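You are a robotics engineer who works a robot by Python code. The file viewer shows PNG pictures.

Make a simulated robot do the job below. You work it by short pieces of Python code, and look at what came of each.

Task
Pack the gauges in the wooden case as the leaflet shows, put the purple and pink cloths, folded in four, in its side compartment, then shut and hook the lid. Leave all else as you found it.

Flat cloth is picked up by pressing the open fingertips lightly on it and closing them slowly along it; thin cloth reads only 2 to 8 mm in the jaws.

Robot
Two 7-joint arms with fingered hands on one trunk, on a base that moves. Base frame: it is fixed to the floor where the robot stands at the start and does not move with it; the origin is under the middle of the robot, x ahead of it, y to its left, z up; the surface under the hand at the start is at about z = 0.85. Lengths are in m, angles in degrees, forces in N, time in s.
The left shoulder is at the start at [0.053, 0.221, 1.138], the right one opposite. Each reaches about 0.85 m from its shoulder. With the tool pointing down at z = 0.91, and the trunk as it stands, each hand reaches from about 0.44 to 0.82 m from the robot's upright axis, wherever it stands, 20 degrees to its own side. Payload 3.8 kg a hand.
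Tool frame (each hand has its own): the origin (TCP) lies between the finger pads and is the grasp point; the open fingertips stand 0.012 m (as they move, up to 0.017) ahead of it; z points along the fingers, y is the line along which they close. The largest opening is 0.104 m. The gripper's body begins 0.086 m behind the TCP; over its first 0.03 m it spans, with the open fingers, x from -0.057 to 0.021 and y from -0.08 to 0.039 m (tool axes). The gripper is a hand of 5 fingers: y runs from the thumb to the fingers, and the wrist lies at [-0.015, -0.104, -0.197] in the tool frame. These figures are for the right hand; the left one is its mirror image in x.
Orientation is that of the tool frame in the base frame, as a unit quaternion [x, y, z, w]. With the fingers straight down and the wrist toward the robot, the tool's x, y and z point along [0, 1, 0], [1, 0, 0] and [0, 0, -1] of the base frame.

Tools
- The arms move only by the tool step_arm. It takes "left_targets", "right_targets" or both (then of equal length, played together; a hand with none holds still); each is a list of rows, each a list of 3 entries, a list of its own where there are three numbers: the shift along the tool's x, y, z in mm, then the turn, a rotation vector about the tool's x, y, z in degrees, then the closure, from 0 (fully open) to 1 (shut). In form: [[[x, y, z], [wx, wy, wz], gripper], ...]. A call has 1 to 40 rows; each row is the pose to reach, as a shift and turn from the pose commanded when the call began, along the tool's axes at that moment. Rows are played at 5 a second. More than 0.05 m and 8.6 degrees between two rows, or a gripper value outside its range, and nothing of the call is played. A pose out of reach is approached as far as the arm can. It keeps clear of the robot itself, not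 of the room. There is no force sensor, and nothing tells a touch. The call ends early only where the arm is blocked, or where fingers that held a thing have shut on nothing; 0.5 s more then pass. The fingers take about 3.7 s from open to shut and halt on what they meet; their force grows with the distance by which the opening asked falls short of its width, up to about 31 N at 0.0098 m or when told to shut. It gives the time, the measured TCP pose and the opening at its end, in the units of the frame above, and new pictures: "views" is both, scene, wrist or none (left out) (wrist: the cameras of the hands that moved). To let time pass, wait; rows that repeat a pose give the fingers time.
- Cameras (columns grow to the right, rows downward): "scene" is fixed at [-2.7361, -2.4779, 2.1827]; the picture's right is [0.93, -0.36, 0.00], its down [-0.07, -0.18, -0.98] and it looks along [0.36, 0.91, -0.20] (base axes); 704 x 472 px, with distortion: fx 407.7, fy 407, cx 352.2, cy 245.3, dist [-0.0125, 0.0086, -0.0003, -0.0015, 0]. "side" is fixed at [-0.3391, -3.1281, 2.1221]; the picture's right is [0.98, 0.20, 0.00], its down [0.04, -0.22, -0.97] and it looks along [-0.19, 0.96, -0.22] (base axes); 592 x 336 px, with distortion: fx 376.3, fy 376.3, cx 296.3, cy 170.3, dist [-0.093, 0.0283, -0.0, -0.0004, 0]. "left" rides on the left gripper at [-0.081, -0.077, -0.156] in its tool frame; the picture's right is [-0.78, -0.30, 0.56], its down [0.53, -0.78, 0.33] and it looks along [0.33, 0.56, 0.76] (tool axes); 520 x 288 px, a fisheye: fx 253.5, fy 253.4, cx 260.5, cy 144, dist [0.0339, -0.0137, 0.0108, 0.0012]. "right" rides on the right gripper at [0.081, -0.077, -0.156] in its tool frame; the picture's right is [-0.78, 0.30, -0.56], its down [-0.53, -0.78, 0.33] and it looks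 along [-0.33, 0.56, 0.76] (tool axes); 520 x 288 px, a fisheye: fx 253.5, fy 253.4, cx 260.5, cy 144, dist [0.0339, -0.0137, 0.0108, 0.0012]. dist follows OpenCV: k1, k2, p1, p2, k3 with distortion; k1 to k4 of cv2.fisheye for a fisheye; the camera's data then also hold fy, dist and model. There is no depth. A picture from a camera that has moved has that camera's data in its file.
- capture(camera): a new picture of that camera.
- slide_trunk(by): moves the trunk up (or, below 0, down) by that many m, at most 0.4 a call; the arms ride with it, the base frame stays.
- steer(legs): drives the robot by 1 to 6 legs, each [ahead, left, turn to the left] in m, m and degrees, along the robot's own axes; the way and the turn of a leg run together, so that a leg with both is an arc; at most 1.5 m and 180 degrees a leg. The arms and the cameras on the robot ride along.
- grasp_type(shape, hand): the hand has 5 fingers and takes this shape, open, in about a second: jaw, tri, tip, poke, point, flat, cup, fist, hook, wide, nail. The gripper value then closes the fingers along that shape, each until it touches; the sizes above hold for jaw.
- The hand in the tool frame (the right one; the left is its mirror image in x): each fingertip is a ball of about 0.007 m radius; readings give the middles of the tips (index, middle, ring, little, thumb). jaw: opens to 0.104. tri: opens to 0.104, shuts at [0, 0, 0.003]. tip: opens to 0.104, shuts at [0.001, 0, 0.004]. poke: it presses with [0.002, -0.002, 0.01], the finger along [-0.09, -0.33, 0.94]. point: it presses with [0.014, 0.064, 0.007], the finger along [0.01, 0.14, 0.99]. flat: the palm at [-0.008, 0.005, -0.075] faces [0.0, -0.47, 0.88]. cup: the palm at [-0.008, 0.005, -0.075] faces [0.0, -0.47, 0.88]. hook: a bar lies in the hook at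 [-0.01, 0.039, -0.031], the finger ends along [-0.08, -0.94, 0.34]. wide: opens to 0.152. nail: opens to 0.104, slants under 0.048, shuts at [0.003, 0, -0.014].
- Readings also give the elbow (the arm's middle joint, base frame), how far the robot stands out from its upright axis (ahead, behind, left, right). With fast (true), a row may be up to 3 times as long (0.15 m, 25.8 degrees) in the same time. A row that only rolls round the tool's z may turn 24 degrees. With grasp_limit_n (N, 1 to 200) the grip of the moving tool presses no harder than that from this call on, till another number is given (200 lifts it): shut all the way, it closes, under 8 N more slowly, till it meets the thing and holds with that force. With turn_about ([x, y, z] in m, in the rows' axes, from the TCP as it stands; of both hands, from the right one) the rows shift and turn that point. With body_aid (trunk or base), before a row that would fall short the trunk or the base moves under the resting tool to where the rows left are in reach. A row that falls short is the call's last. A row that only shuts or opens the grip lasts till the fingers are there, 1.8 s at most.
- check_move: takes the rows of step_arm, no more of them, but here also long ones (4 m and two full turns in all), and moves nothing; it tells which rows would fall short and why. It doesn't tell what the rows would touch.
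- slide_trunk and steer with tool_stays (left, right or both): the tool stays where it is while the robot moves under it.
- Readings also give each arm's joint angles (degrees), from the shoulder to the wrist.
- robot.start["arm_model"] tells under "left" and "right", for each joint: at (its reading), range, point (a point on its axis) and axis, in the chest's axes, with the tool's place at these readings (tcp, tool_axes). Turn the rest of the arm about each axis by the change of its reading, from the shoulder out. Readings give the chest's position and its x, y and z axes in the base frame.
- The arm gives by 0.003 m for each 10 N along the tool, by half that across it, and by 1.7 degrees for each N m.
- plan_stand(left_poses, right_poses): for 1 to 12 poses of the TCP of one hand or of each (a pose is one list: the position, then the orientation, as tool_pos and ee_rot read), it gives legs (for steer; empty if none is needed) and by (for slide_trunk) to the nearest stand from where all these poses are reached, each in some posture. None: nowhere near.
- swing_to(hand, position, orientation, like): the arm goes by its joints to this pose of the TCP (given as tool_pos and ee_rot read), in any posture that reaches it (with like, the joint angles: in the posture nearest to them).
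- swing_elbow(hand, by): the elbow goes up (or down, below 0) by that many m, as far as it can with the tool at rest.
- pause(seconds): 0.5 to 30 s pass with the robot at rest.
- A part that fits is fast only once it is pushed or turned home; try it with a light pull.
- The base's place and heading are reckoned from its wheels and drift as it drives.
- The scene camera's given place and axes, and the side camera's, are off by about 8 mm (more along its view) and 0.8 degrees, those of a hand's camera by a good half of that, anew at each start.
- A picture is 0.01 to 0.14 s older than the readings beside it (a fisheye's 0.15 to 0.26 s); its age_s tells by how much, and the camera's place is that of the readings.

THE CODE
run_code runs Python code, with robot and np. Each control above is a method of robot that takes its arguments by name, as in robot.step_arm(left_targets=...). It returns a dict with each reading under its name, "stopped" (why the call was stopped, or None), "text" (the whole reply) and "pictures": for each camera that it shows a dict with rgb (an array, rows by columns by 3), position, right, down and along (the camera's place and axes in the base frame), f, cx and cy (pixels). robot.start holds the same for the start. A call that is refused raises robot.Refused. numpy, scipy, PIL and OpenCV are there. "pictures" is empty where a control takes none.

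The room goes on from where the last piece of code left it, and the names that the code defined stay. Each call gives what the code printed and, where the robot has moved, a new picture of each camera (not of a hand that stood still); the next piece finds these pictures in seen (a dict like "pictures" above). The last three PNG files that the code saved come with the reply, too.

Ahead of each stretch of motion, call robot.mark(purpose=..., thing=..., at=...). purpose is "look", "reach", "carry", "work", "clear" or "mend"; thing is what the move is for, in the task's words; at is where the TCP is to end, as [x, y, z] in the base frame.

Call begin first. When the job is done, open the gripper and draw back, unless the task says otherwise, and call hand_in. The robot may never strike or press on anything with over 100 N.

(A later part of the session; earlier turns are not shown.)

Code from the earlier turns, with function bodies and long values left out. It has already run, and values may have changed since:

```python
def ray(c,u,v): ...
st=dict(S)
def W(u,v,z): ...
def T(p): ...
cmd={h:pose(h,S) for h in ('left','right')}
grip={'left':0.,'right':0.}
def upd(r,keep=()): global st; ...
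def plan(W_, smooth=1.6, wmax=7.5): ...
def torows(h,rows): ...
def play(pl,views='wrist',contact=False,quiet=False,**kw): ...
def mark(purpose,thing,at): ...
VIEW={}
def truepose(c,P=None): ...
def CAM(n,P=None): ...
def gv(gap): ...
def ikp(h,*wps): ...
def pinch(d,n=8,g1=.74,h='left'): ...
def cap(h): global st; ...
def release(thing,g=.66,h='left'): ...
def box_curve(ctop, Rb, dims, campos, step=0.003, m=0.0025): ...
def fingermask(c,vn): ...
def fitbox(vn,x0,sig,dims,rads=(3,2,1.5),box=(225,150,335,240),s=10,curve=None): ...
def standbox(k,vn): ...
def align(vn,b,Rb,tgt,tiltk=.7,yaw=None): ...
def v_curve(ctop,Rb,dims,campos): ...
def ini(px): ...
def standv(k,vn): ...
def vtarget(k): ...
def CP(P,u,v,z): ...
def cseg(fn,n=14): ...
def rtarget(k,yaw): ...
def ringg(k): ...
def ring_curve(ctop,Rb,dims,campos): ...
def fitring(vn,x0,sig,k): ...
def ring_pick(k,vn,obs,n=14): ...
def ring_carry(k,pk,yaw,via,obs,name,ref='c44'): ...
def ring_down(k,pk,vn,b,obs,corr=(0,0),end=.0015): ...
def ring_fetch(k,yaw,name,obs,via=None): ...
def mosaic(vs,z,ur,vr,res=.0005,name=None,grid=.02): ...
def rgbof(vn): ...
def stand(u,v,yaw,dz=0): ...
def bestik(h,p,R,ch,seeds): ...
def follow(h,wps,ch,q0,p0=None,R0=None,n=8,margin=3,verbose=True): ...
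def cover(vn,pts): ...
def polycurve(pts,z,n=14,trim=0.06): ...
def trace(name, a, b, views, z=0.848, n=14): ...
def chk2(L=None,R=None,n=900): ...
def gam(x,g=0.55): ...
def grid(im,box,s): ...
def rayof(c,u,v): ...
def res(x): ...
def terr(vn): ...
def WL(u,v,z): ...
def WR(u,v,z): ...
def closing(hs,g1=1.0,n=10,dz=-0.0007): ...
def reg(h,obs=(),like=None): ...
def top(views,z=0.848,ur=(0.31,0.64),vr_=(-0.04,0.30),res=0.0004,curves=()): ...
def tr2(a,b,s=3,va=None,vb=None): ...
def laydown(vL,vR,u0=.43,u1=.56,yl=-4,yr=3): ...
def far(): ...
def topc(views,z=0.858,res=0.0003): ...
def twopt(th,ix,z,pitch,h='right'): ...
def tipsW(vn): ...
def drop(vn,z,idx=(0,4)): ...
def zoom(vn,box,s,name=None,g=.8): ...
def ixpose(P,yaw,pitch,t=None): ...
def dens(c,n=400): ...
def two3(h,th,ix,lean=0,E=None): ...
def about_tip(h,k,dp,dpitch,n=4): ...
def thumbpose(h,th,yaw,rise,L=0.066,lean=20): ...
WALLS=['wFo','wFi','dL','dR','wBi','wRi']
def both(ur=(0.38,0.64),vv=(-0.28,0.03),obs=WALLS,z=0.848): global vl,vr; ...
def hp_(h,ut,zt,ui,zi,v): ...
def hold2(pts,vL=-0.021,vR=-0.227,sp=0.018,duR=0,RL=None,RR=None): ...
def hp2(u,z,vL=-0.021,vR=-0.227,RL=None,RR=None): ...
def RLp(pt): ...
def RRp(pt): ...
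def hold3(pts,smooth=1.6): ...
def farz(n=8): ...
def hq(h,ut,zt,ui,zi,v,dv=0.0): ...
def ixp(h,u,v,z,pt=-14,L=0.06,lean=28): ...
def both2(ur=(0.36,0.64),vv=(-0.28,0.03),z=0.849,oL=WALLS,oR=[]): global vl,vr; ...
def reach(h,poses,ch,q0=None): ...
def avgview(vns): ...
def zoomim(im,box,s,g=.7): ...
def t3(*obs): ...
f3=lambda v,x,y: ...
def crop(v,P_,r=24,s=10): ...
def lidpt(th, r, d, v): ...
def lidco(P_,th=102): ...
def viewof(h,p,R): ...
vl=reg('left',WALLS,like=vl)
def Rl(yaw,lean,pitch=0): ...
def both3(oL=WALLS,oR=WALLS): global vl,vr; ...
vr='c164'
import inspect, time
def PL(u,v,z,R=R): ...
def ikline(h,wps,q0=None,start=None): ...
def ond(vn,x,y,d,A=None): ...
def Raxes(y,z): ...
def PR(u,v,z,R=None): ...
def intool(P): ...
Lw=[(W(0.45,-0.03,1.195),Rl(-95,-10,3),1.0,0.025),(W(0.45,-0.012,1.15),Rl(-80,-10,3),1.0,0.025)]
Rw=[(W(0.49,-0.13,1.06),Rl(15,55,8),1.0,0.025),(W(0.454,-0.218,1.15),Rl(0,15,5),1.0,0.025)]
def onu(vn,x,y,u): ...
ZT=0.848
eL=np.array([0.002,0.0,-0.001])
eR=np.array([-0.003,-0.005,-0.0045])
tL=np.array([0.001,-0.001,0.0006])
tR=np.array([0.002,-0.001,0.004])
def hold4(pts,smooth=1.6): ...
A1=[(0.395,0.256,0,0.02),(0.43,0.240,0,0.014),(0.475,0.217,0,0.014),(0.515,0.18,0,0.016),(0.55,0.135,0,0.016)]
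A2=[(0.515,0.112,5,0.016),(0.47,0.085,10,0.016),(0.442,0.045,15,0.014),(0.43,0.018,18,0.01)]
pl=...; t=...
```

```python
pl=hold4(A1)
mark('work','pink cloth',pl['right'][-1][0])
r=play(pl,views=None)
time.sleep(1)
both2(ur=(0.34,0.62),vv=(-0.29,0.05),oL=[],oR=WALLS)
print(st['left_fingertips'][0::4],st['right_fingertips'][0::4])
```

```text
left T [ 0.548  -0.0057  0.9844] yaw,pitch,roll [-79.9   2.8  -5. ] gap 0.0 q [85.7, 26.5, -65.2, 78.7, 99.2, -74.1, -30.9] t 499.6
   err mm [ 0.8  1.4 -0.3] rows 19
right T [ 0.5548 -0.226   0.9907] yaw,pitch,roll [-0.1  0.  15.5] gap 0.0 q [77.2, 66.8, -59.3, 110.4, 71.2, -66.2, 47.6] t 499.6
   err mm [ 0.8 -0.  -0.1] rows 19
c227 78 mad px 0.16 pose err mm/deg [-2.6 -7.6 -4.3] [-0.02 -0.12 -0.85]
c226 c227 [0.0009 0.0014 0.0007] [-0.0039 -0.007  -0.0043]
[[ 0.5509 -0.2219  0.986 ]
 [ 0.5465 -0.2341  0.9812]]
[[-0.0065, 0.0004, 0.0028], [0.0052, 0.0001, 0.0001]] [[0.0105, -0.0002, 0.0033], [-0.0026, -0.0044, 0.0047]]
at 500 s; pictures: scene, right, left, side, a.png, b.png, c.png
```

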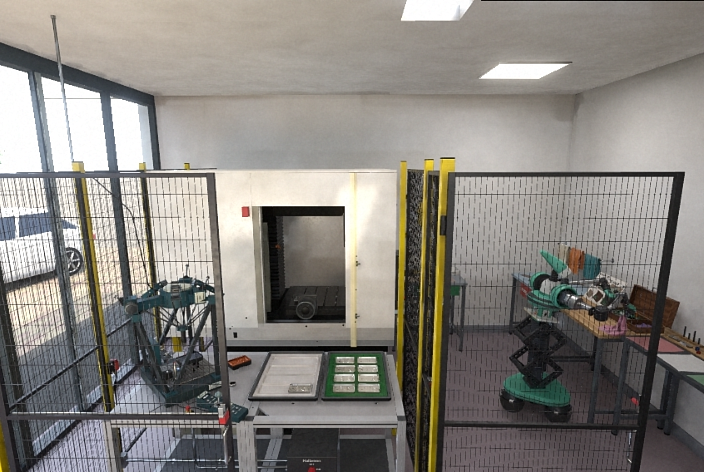

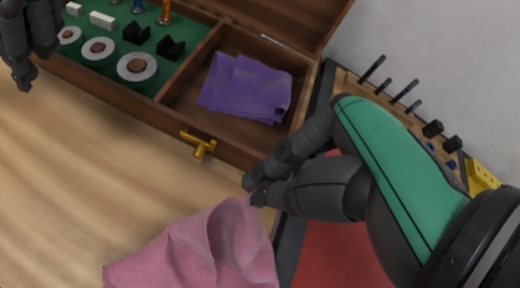

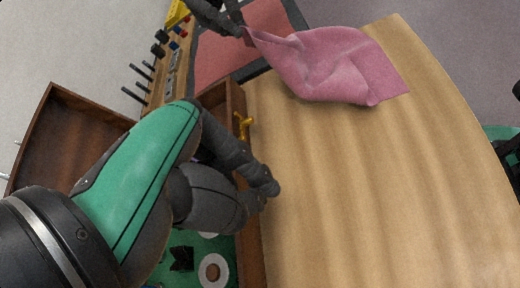

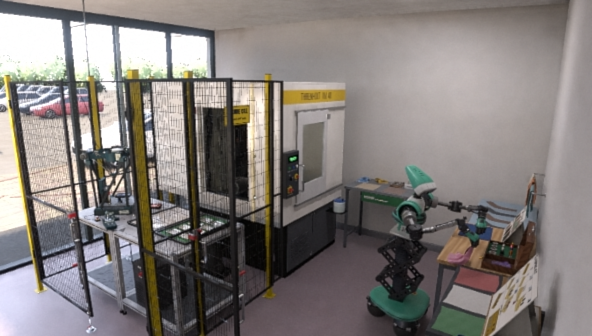

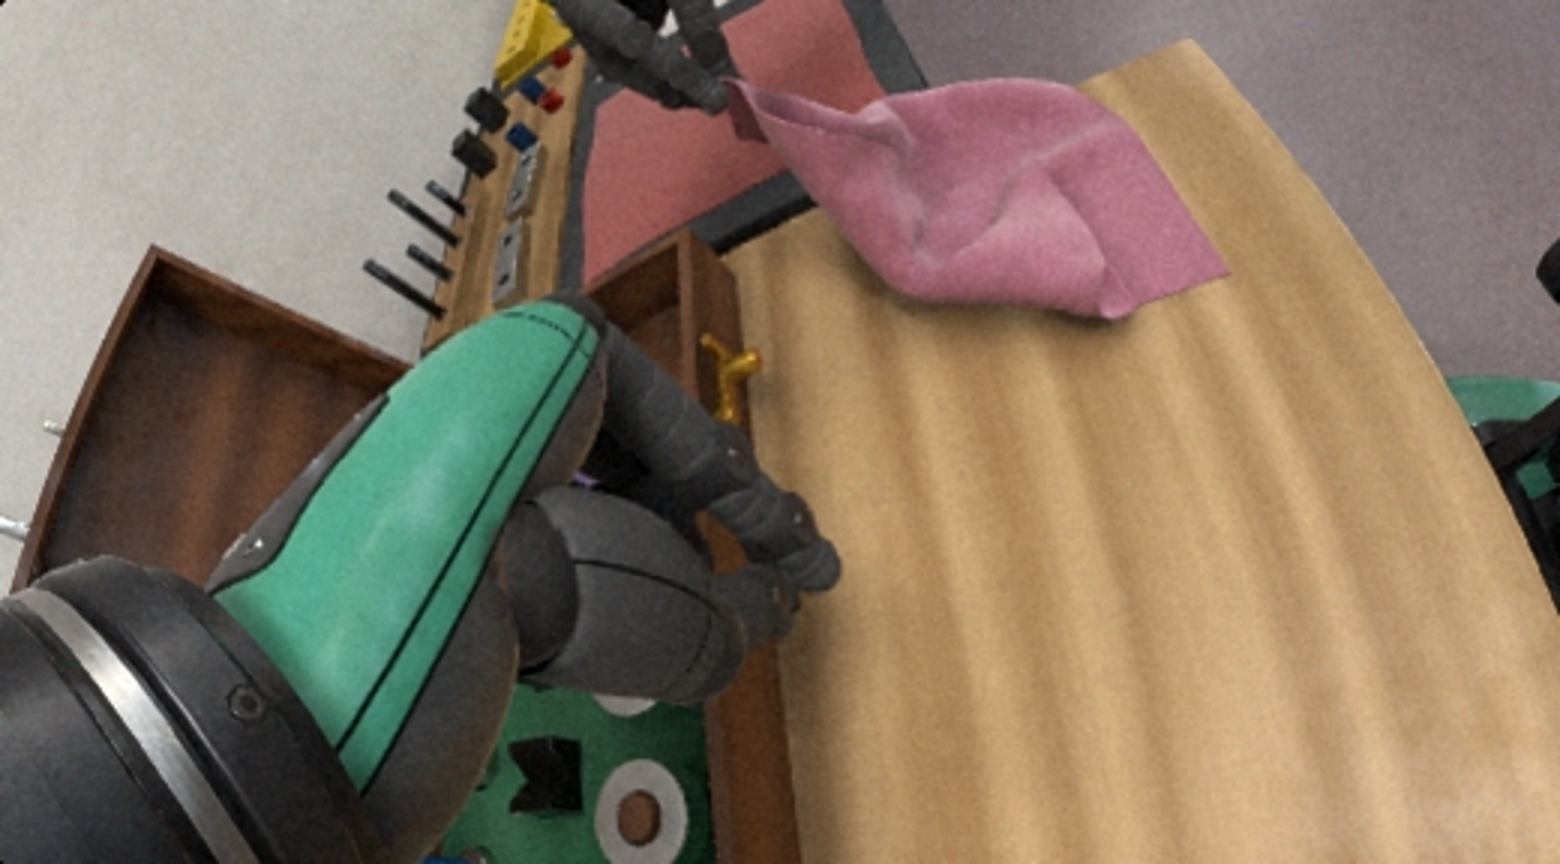

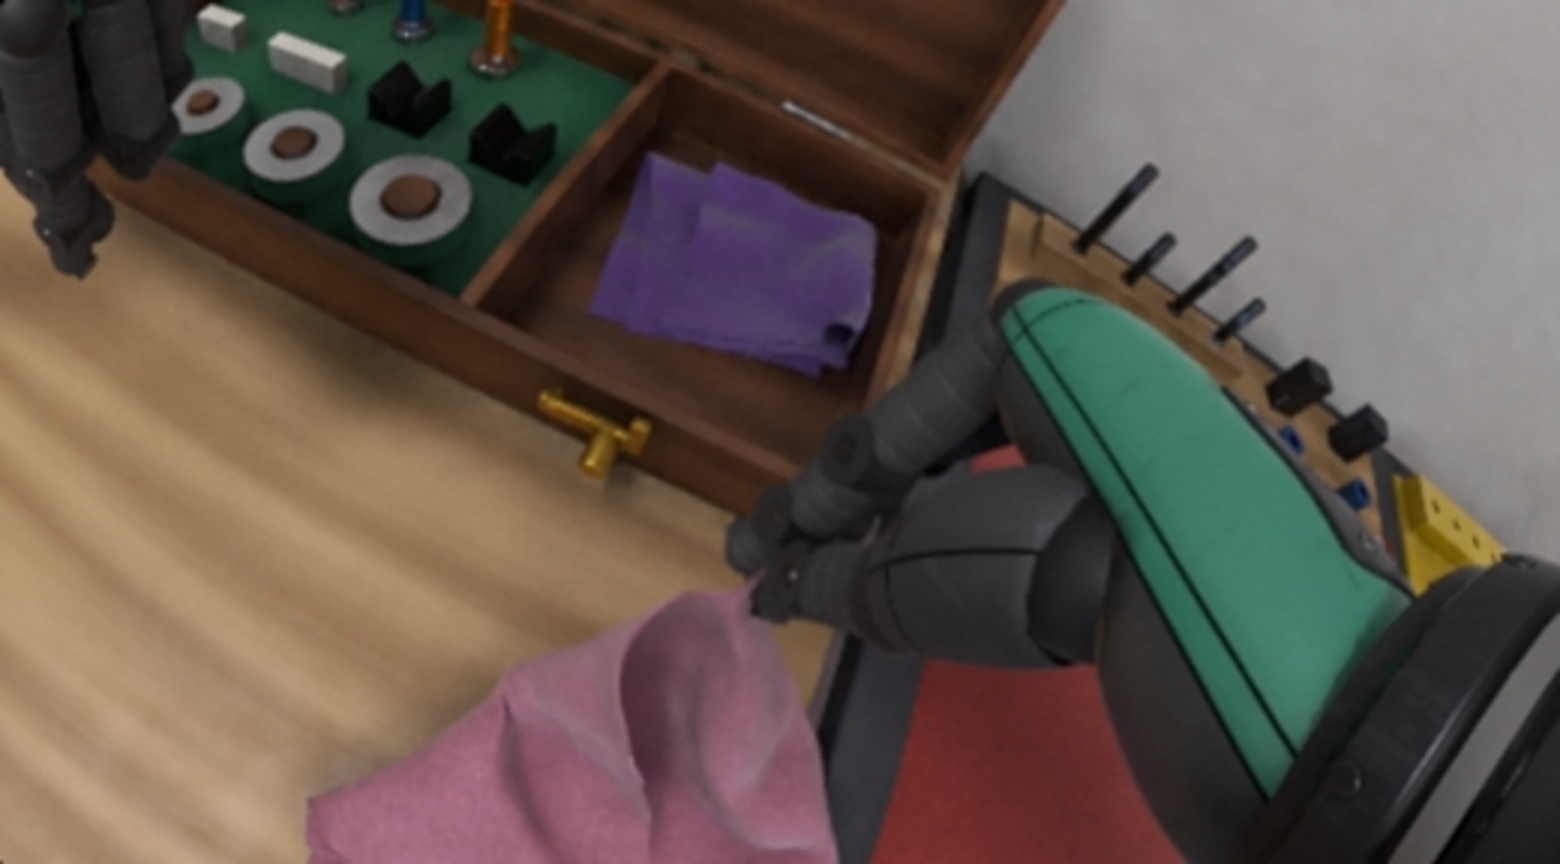

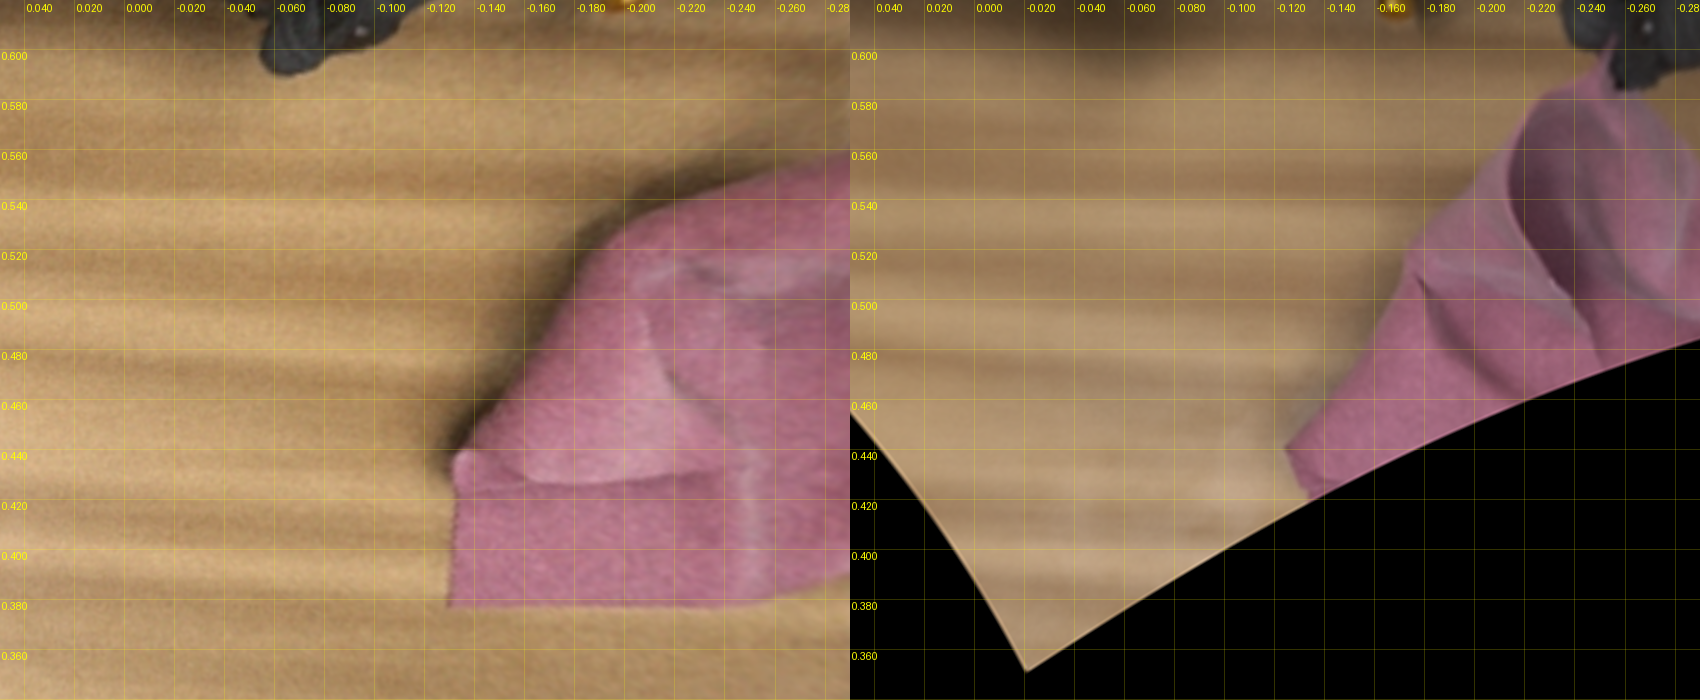

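```python
Rw=[(W(0.525,-0.195,1.09),Rl(0,12,0),1.0,0.03),(W(0.485,-0.17,1.225),Rl(0,8,0),1.0,0.03)]
Lw=[(W(0.52,0.01,1.0),Rl(-50,-30,0),0.3,0.03),(W(0.485,0.0,1.03),Rl(0,-65,0),gv(0.025),0.03)]
print(ikline('right',[w[:2] for w in Rw]),ikline('left',[w[:2] for w in Lw]))
chk2(L=[w[:2] for w in Lw],R=[w[:2] for w in Rw])
mark('mend','pink cloth',W(0.485,-0.17,1.225))
r=robot.grasp_type(shape='tri',hand='left');old=dict(cmd);upd(r);cmd['right']=old['right'];grip['left']=0
pl=plan({'left':Lw,'right':Rw},smooth=3)
r=play(pl,views=None)
time.sleep(2)
both3();farz()
print(st['left_fingertips'],st['right_fingertips'])
```

```text
(np.float64(0.0), [109, 48, -53, 104, 81, -105, 54]) (np.float64(0.0), [58, 58, -54, 127, 55, -34, 94])
every row is in reach
--
left T [0.4849 0.0002 1.0301] yaw,pitch,roll [ -0.1   0.1 -65.1] gap 0.0238 q [63.0, 59.3, -59.7, 127.2, 54.0, -31.1, 96.7] t 504.7
   err mm [-0.1  0.2  0.1] rows 17
right T [ 0.4847 -0.1688  1.2254] yaw,pitch,roll [ 0.  -0.1  7.9] gap 0.0 q [108.8, 47.9, -52.6, 104.2, 80.4, -105.3, 54.1] t 504.7
   err mm [-0.3  1.2  0.4] rows 17
c228 68 mad px 0.3 pose err mm/deg [1.1 0.7 0.3] [ 0.14  0.11 -0.54]
c229 95 mad px 0.16 pose err mm/deg [-2.8 -5.6 -4. ] [ 0.26 -0.29 -0.75]
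c228 c229 [-0.0004  0.0013  0.0003] [-0.0042 -0.005  -0.004 ]
[[ 0.5012 -0.0049  1.0366]
 [ 0.4688 -0.0007  1.0304]] [[ 0.4804 -0.1629  1.2196]
 [ 0.476  -0.1756  1.2163]]
[[-0.0083, 0.0168, 0.003], [0.0092, 0.0171, 0.0037], [0.0246, -0.0066, -0.0559], [0.036, -0.0085, -0.063], [-0.001, -0.0157, 0.0022]] [[0.0105, -0.0002, 0.0033], [-0.0051, 0.0044, 0.0061], [-0.0248, -0.0045, -0.0656], [-0.0367, -0.0061, -0.0697], [-0.0026, -0.0044, 0.0047]]
at 509 s; pictures: scene, right, left, side, a.png, b.png, f.png
```

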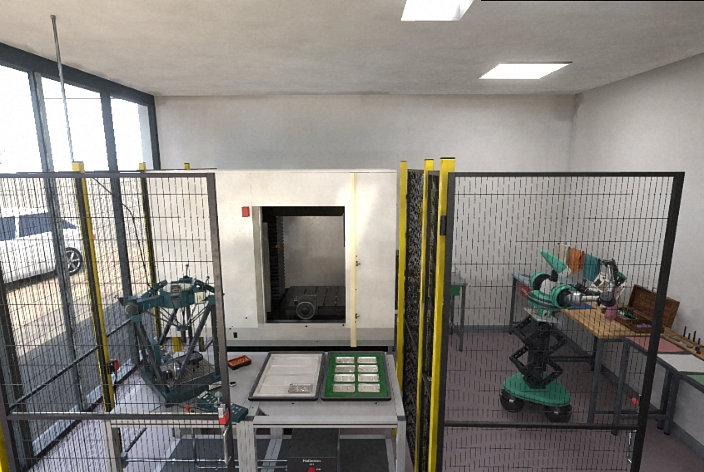

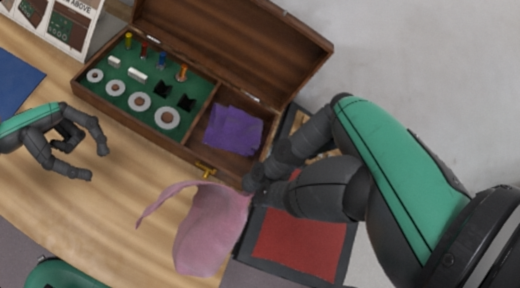

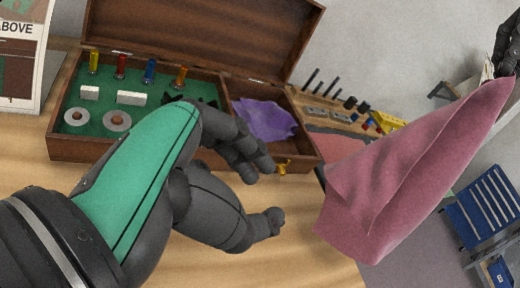

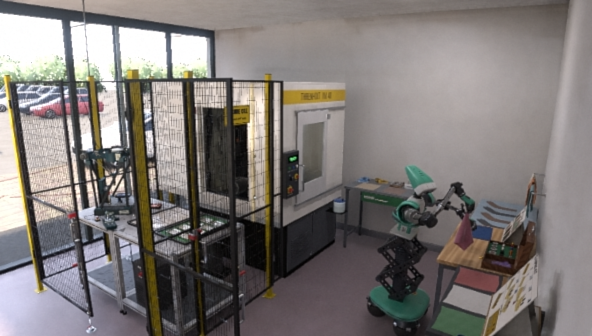

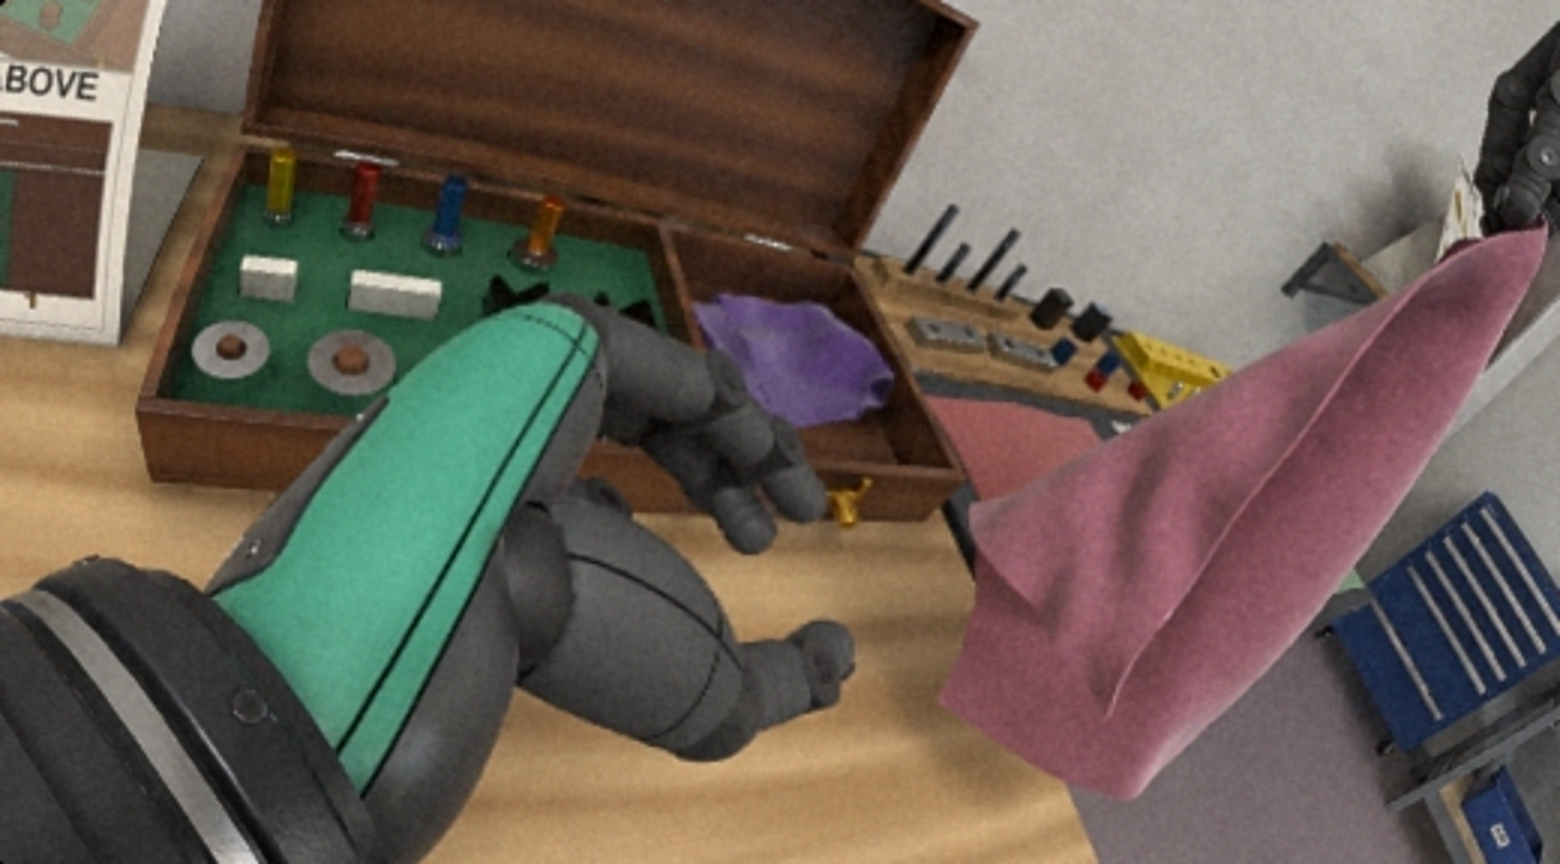

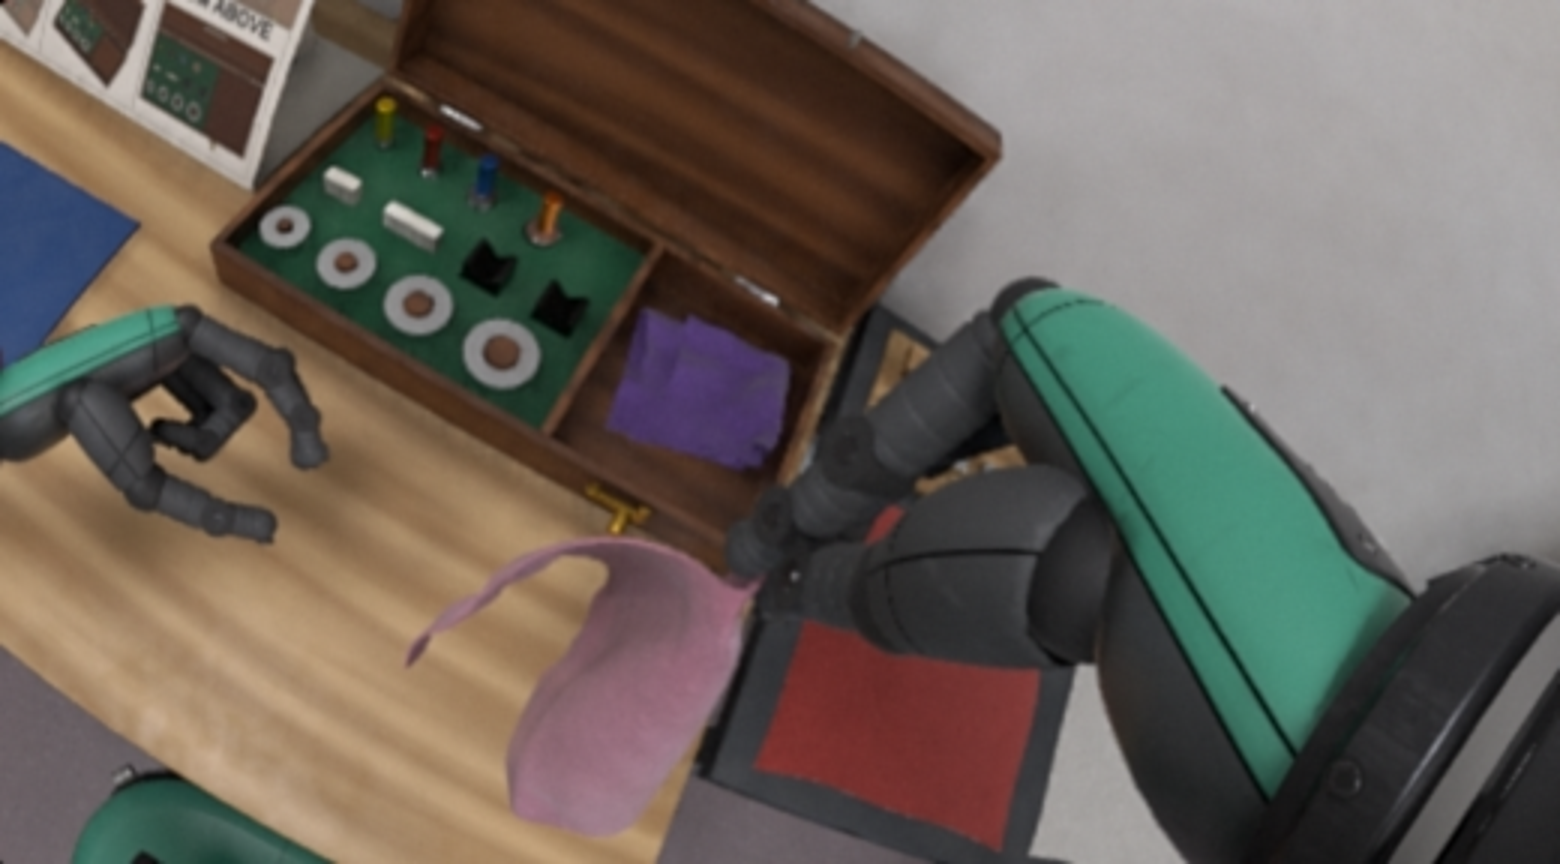

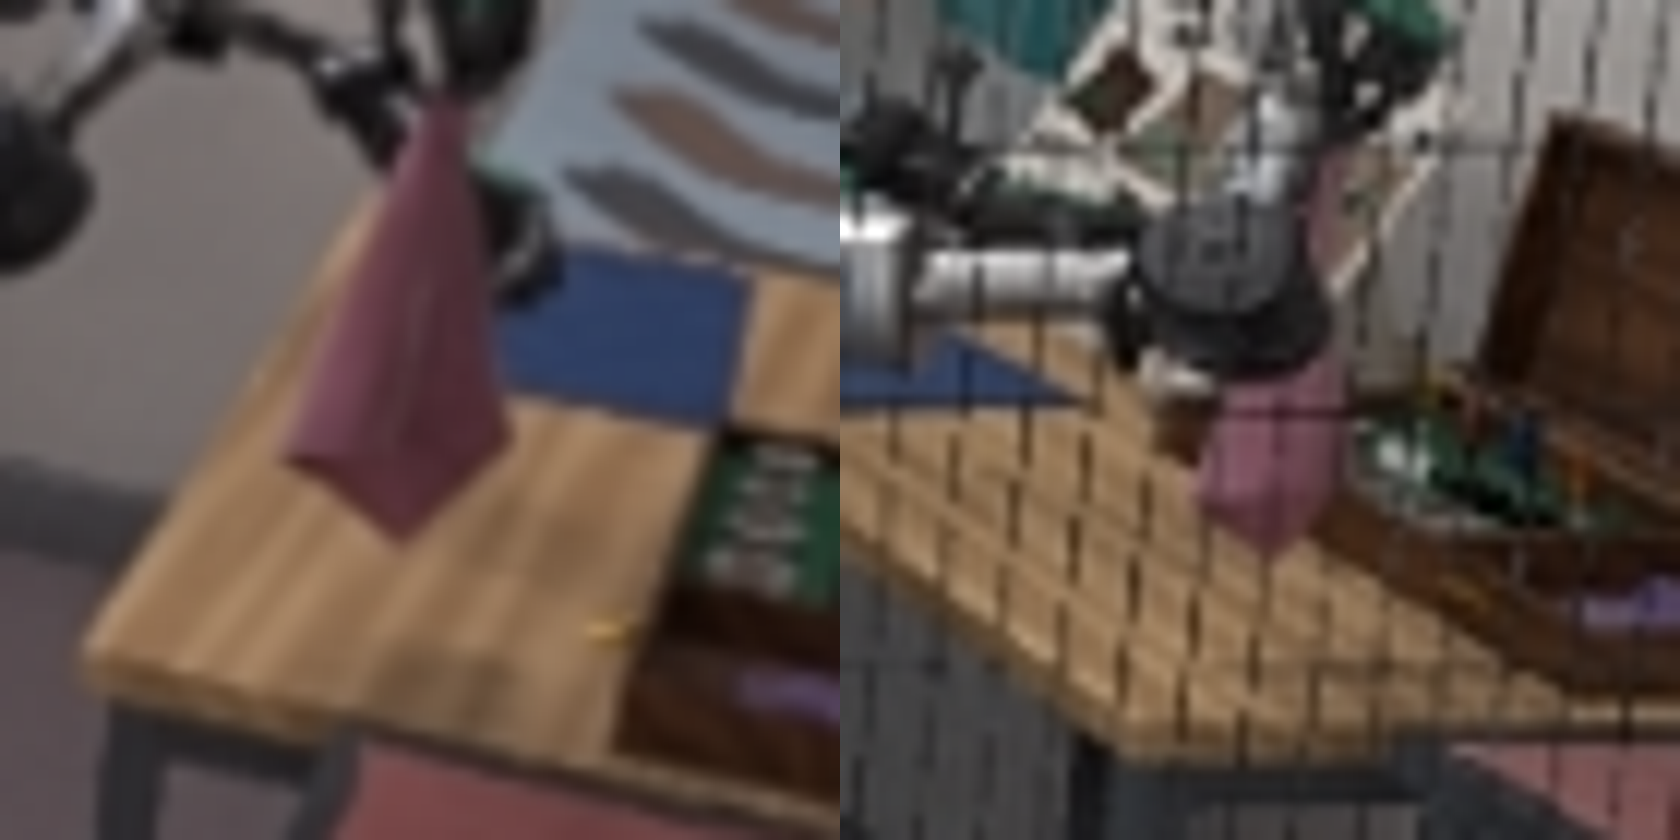

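```python
time.sleep(1.5)
both3()
zoom(vl,(305,150,440,275),8,'a.png');zoom(vr,(120,165,260,288),8,'b.png')
print('A',t3(f3(vl,1108,718),f3(vr,408,666)))
print('lobe',t3(f3(vl,972,508),f3(vr,600,545)))
```

```text
c230 70 mad px 0.22 pose err mm/deg [0.  0.8 0. ] [ 0.14 -0.22 -0.5 ]
c231 93 mad px 0.15 pose err mm/deg [-3.  -5.4 -4. ] [ 0.27 -0.31 -0.77]
c230 c231 [-0.0015  0.0014  0.    ] [-0.0044 -0.0048 -0.004 ]
[[ 0.5001 -0.0048  1.0365]
 [ 0.4677 -0.0007  1.03  ]] [[ 0.4803 -0.1628  1.2196]
 [ 0.4759 -0.1755  1.2163]]
A (array([ 0.4312, -0.0938,  1.0324]), np.float64(6.7))
lobe (array([ 0.5486, -0.1557,  0.9754]), np.float64(2.4))
at 512 s; pictures: a.png, b.png
```

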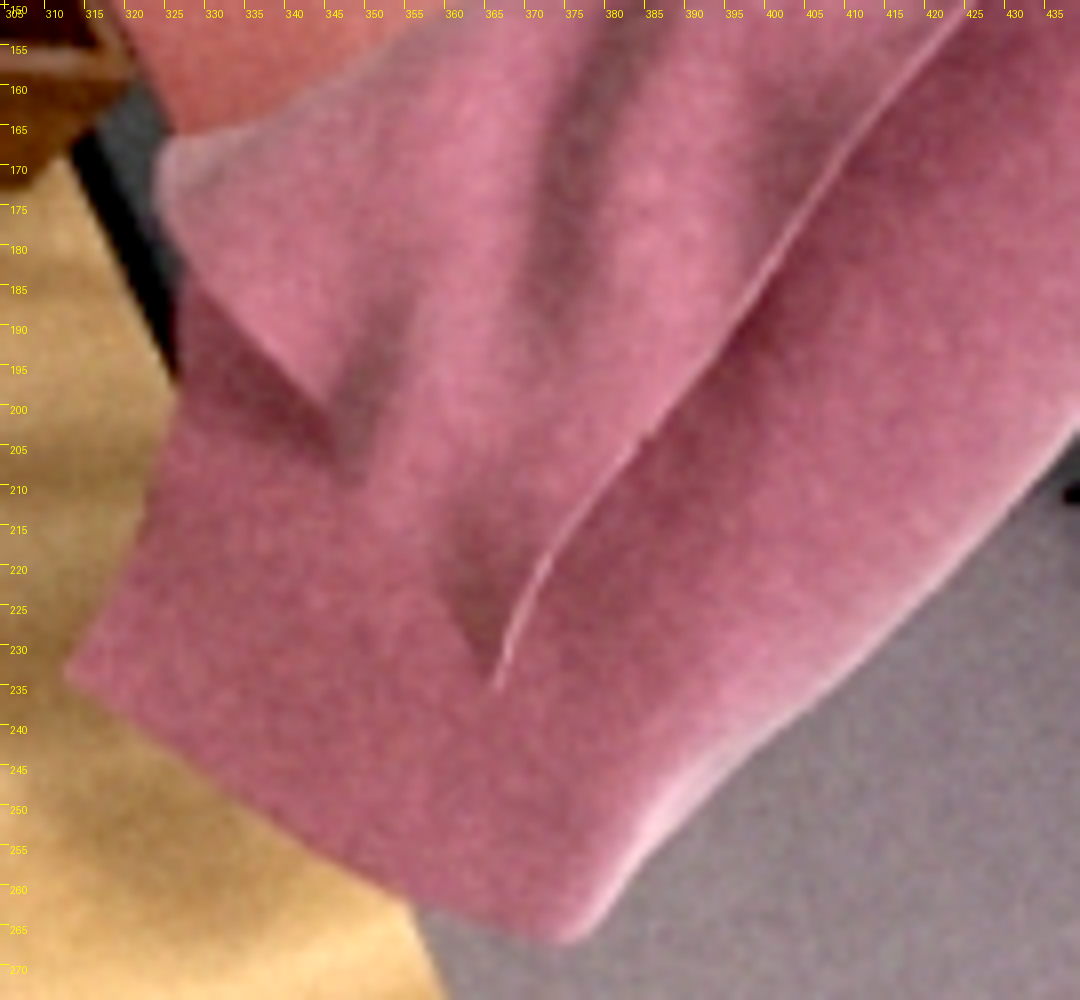

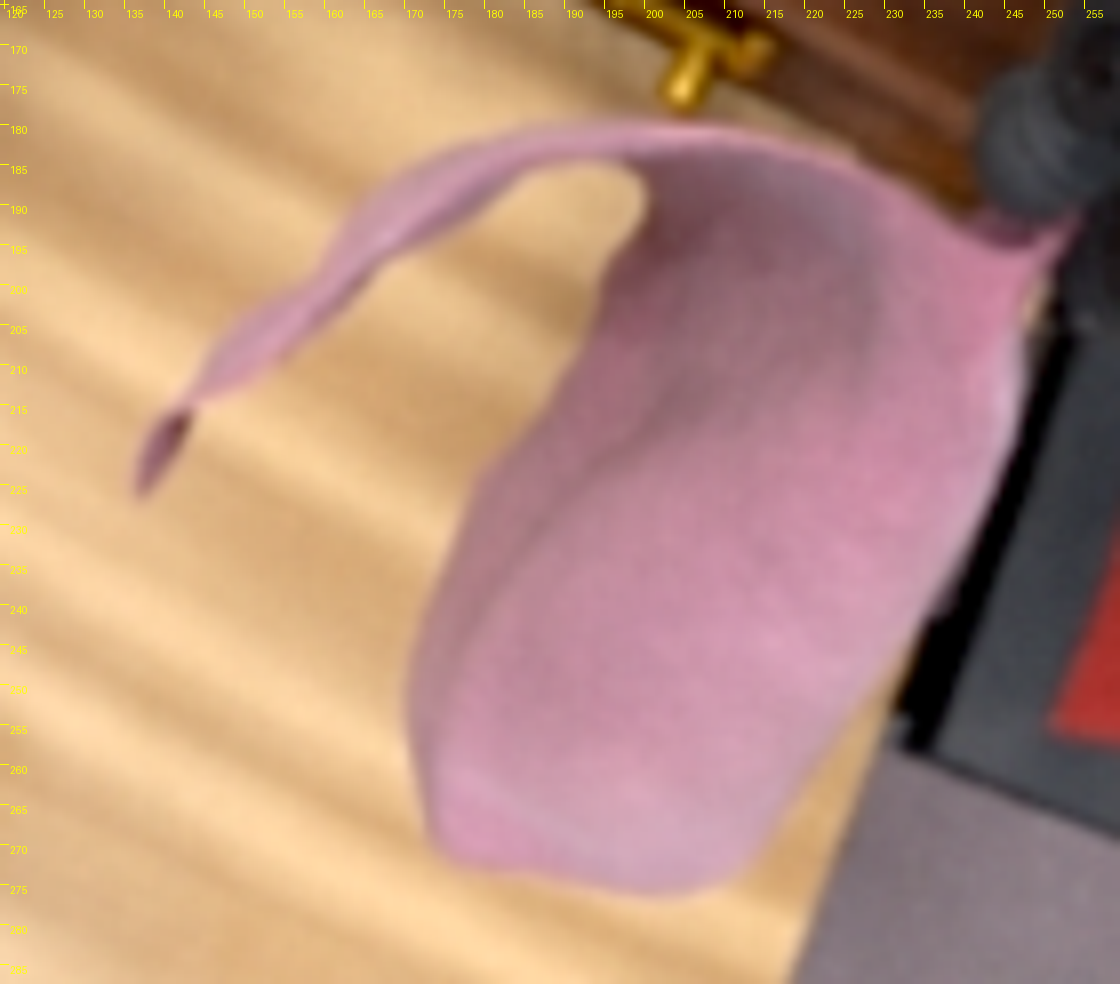

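```python
for yaw in (-30,-40,-50):
    print('R',yaw,ikline('right',[(W(0.495,-0.175,1.215),Rl(yaw,8,0))]))
for yaw in (15,25,35,45):
    print('L',yaw,ikline('left',[(W(0.475,-0.04,1.035),Rl(yaw,-70,0)),(W(0.51,-0.10,1.03),Rl(yaw,-75,0))]))
chk2(L=[(W(0.475,-0.03,1.035),Rl(30,-72,0))],R=[(W(0.495,-0.175,1.215),Rl(-42,8,0))])
```

```text
R -30 (np.float64(0.0), [119, 45, -68, 104, 75, -113, 83])
R -40 (np.float64(0.0), [129, 44, -80, 103, 79, -113, 93])
R -50 (np.float64(0.0), [137, 41, -90, 100, 84, -113, 103])
L 15 (np.float64(0.0), [50, 31, -57, 122, 7, -49, 126])
L 25 (np.float64(0.0), [49, 26, -59, 124, -6, -62, 133])
L 35 (np.float64(0.0), [51, 20, -64, 123, -16, -75, 139])
L 45 (np.float64(0.0), [52, 14, -68, 120, -23, -87, 143])
every row is in reach
--
at 512 s; pictures: scene, side
```

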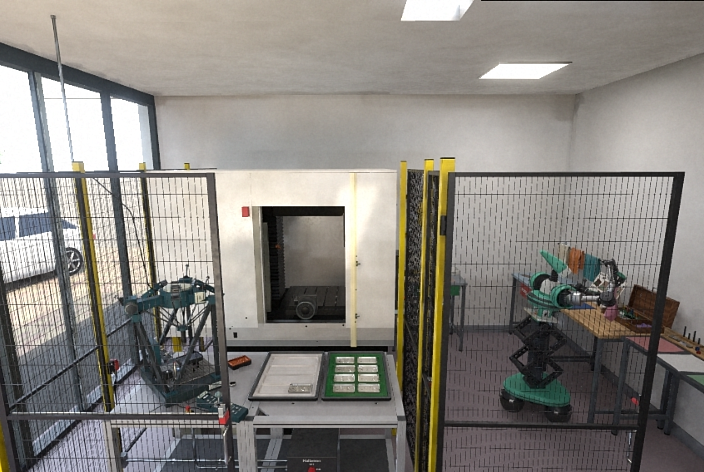

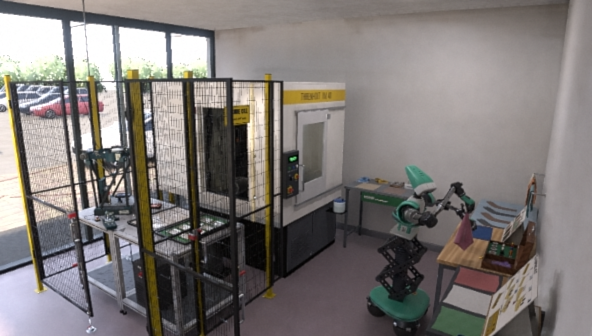

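```python
pl=plan({'left':[(W(0.452,-0.04,1.035),Rl(40,-72,0),gv(0.022),0.02)],'right':[(W(0.495,-0.175,1.218),Rl(-30,8,0),1.0,0.02)]},smooth=6,wmax=6)
mark('mend','pink cloth second corner',W(0.452,-0.04,1.035))
r=play(pl,views=None)
time.sleep(2.2)
both3()
print(st['right_fingertips'])
```

```text
left T [ 0.4516 -0.0403  1.0345] yaw,pitch,roll [ 40.    0.2 -71.8] gap 0.0239 q [46.7, 28.1, -64.1, 139.7, -17.4, -88.6, 138.0] t 515.2
   err mm [-0.4 -0.3 -0.5] rows 13
right T [ 0.4947 -0.1753  1.2176] yaw,pitch,roll [-30.1   0.1   7.9] gap 0.0 q [130.0, 46.9, -80.5, 103.9, 81.5, -106.6, 84.1] t 515.2
   err mm [-0.3 -0.3 -0.4] rows 13
c232 81 mad px 0.25 pose err mm/deg [-0.7  0.6 -0.9] [-0.01 -0.2  -0.35]
c233 111 mad px 0.13 pose err mm/deg [-3.2 -5.2 -3.4] [ 0.35 -0.54 -0.68]
c232 c233 [-0.0023  0.0012 -0.0009] [-0.0046 -0.0046 -0.0034]
[[ 0.4672 -0.0326  1.0403]
 [ 0.4372 -0.0539  1.0329]] [[ 0.4954 -0.1704  1.2125]
 [ 0.4853 -0.1792  1.2092]]
[[0.0105, -0.0002, 0.0033], [-0.0051, 0.0044, 0.0061], [-0.0248, -0.0045, -0.0656], [-0.0367, -0.0061, -0.0697], [-0.0026, -0.0044, 0.0047]]
at 516 s; pictures: scene, right, left, side, a.png, b.png
```

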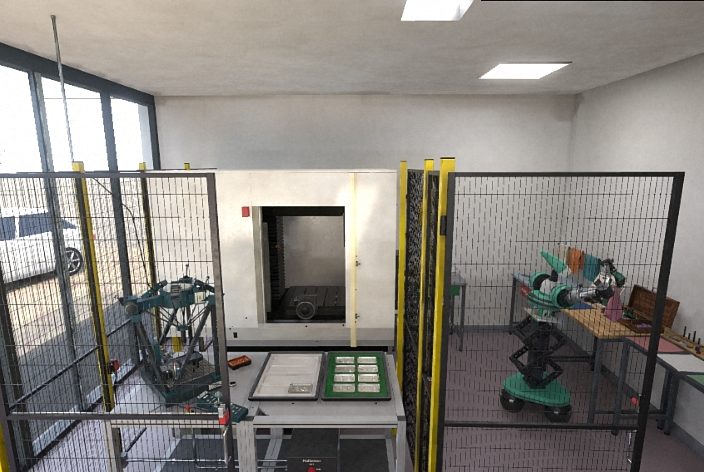

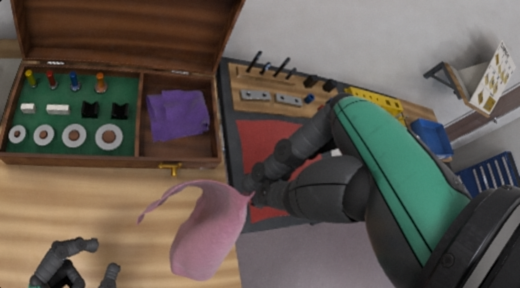

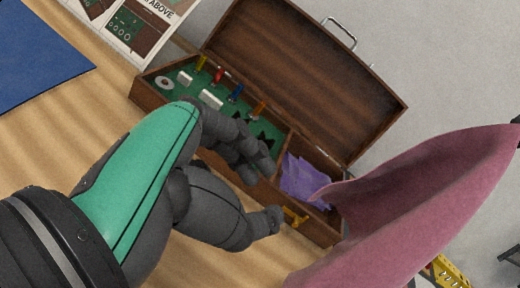

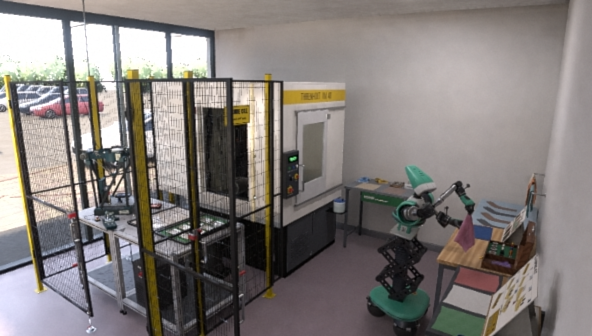

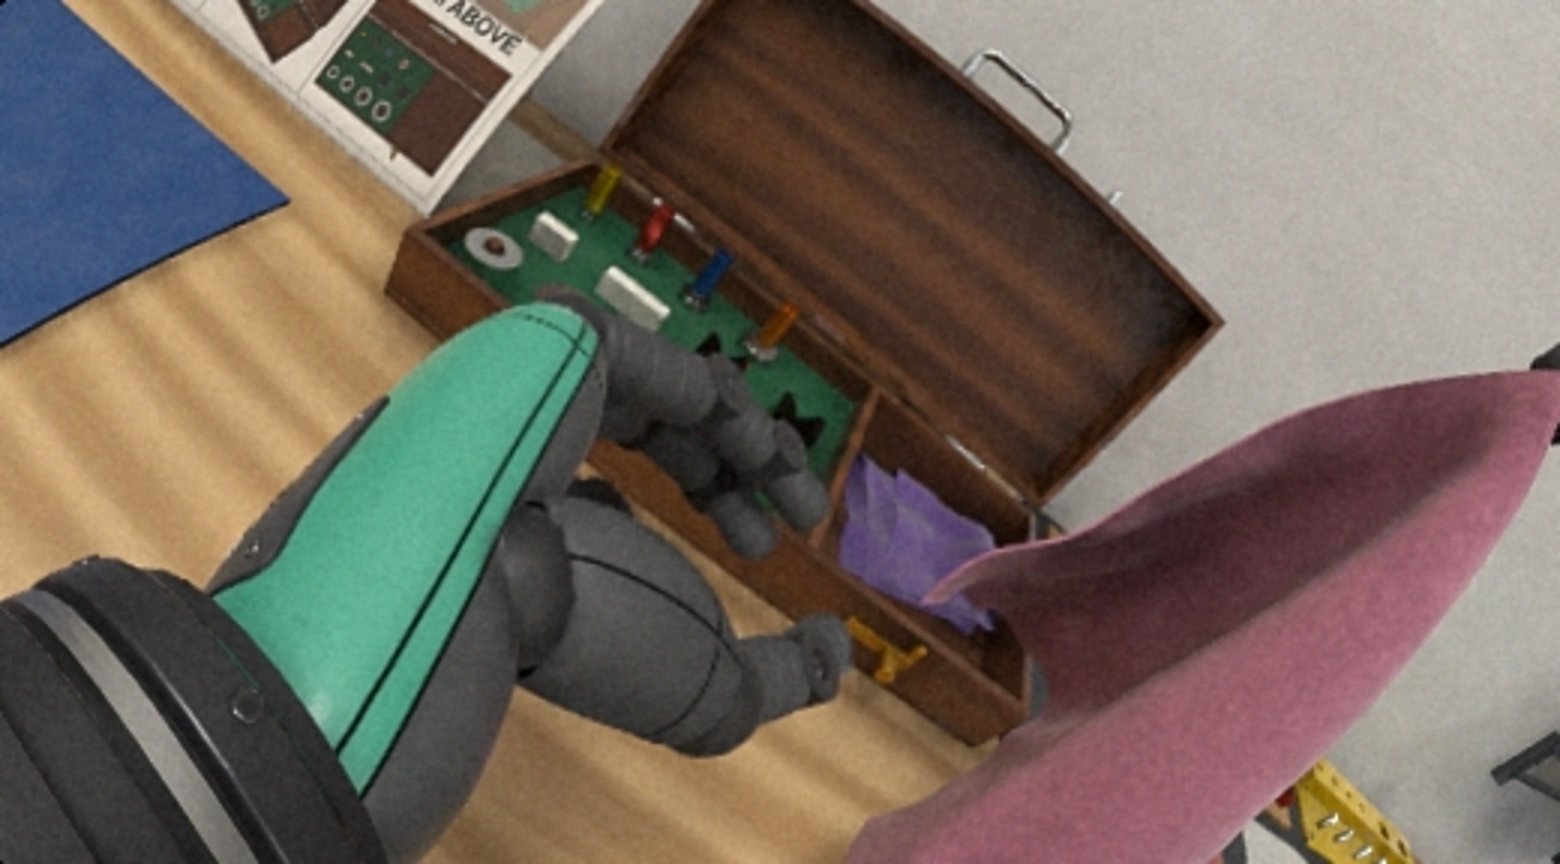

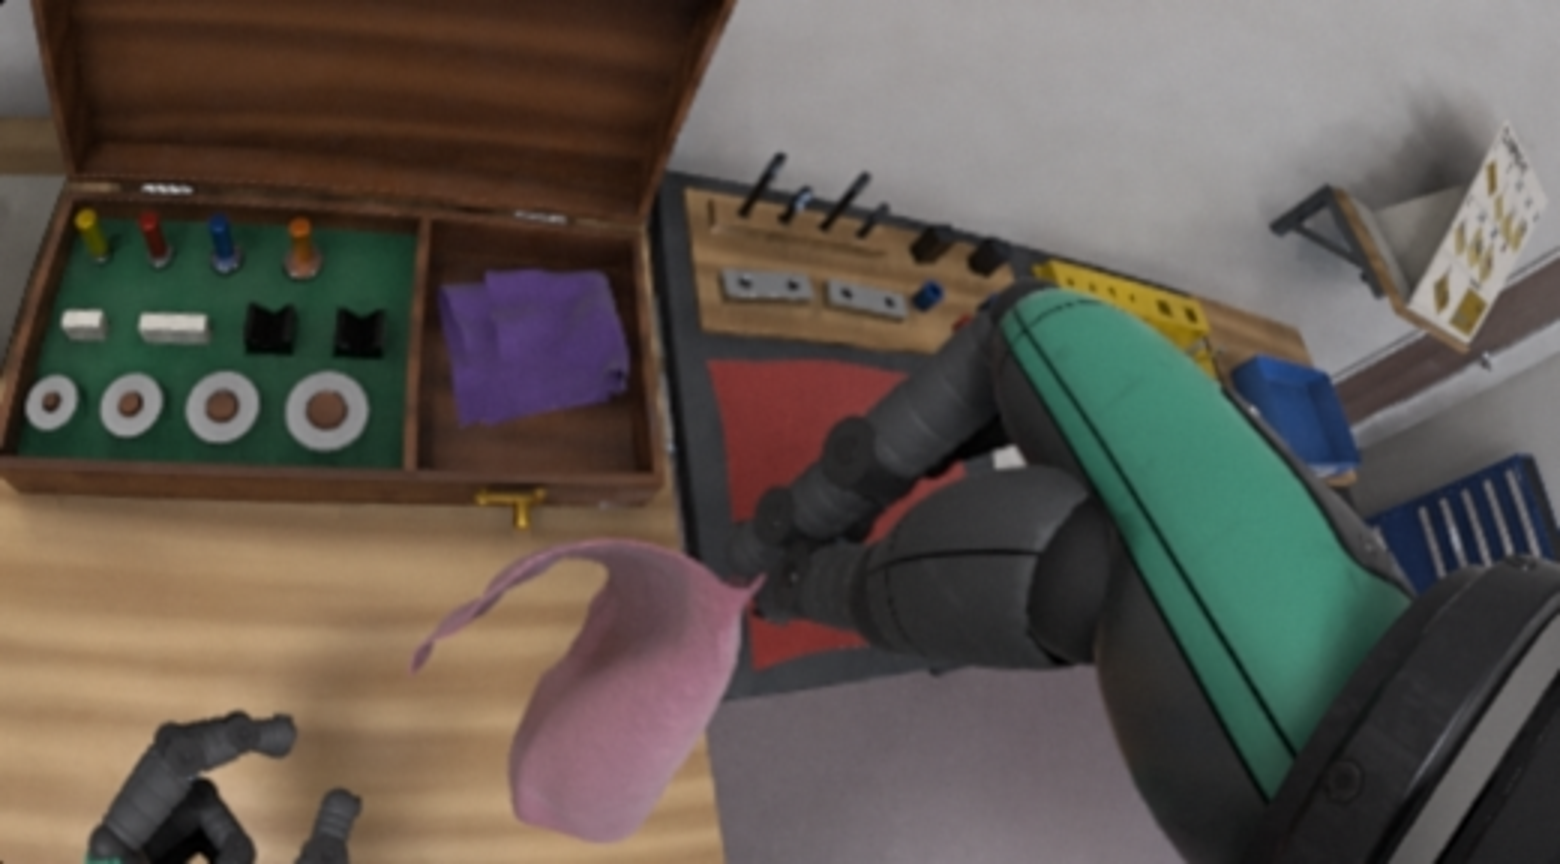

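```python
time.sleep(1)
both3()
zoom(vl,(290,160,380,240),12,'a.png');zoom(vr,(120,170,210,240),12,'b.png')
pt,Rtr=truepose(VIEW[vl])
for nm,a,b in (('tip',(307,200.5),(138,224)),('knee',(317,191.5),(144.5,213)),('edge',(331,184),(152,203)),('low',(322,198),(146,214))):
    P,e=t3((vl,)+a,(vr,)+b);print(nm,P,e,intool(P))
```

```text
c234 81 mad px 0.2 pose err mm/deg [-1.3  0.7 -1.2] [-0.1  -0.28 -0.3 ]
c235 112 mad px 0.13 pose err mm/deg [-3.4 -5.5 -3.5] [ 0.38 -0.6  -0.64]
c234 c235 [-0.0028  0.0013 -0.0012] [-0.0048 -0.0049 -0.0035]
[[ 0.4667 -0.0325  1.04  ]
 [ 0.4368 -0.0539  1.0326]] [[ 0.4952 -0.1707  1.2124]
 [ 0.4851 -0.1796  1.2091]]
tip [ 0.4919 -0.0916  1.0188] 0.6 [-7.3 -0.7 69. ]
knee [ 0.5065 -0.0998  1.0239] 2.0 [-16.9   5.3  82.3]
edge [ 0.5182 -0.1096  1.0341] 2.4 [-31.2   8.1  93.5]
low [ 0.5035 -0.1043  1.0245] 0.5 [-18.    0.2  83.6]
at 516 s; pictures: a.png, b.png
```

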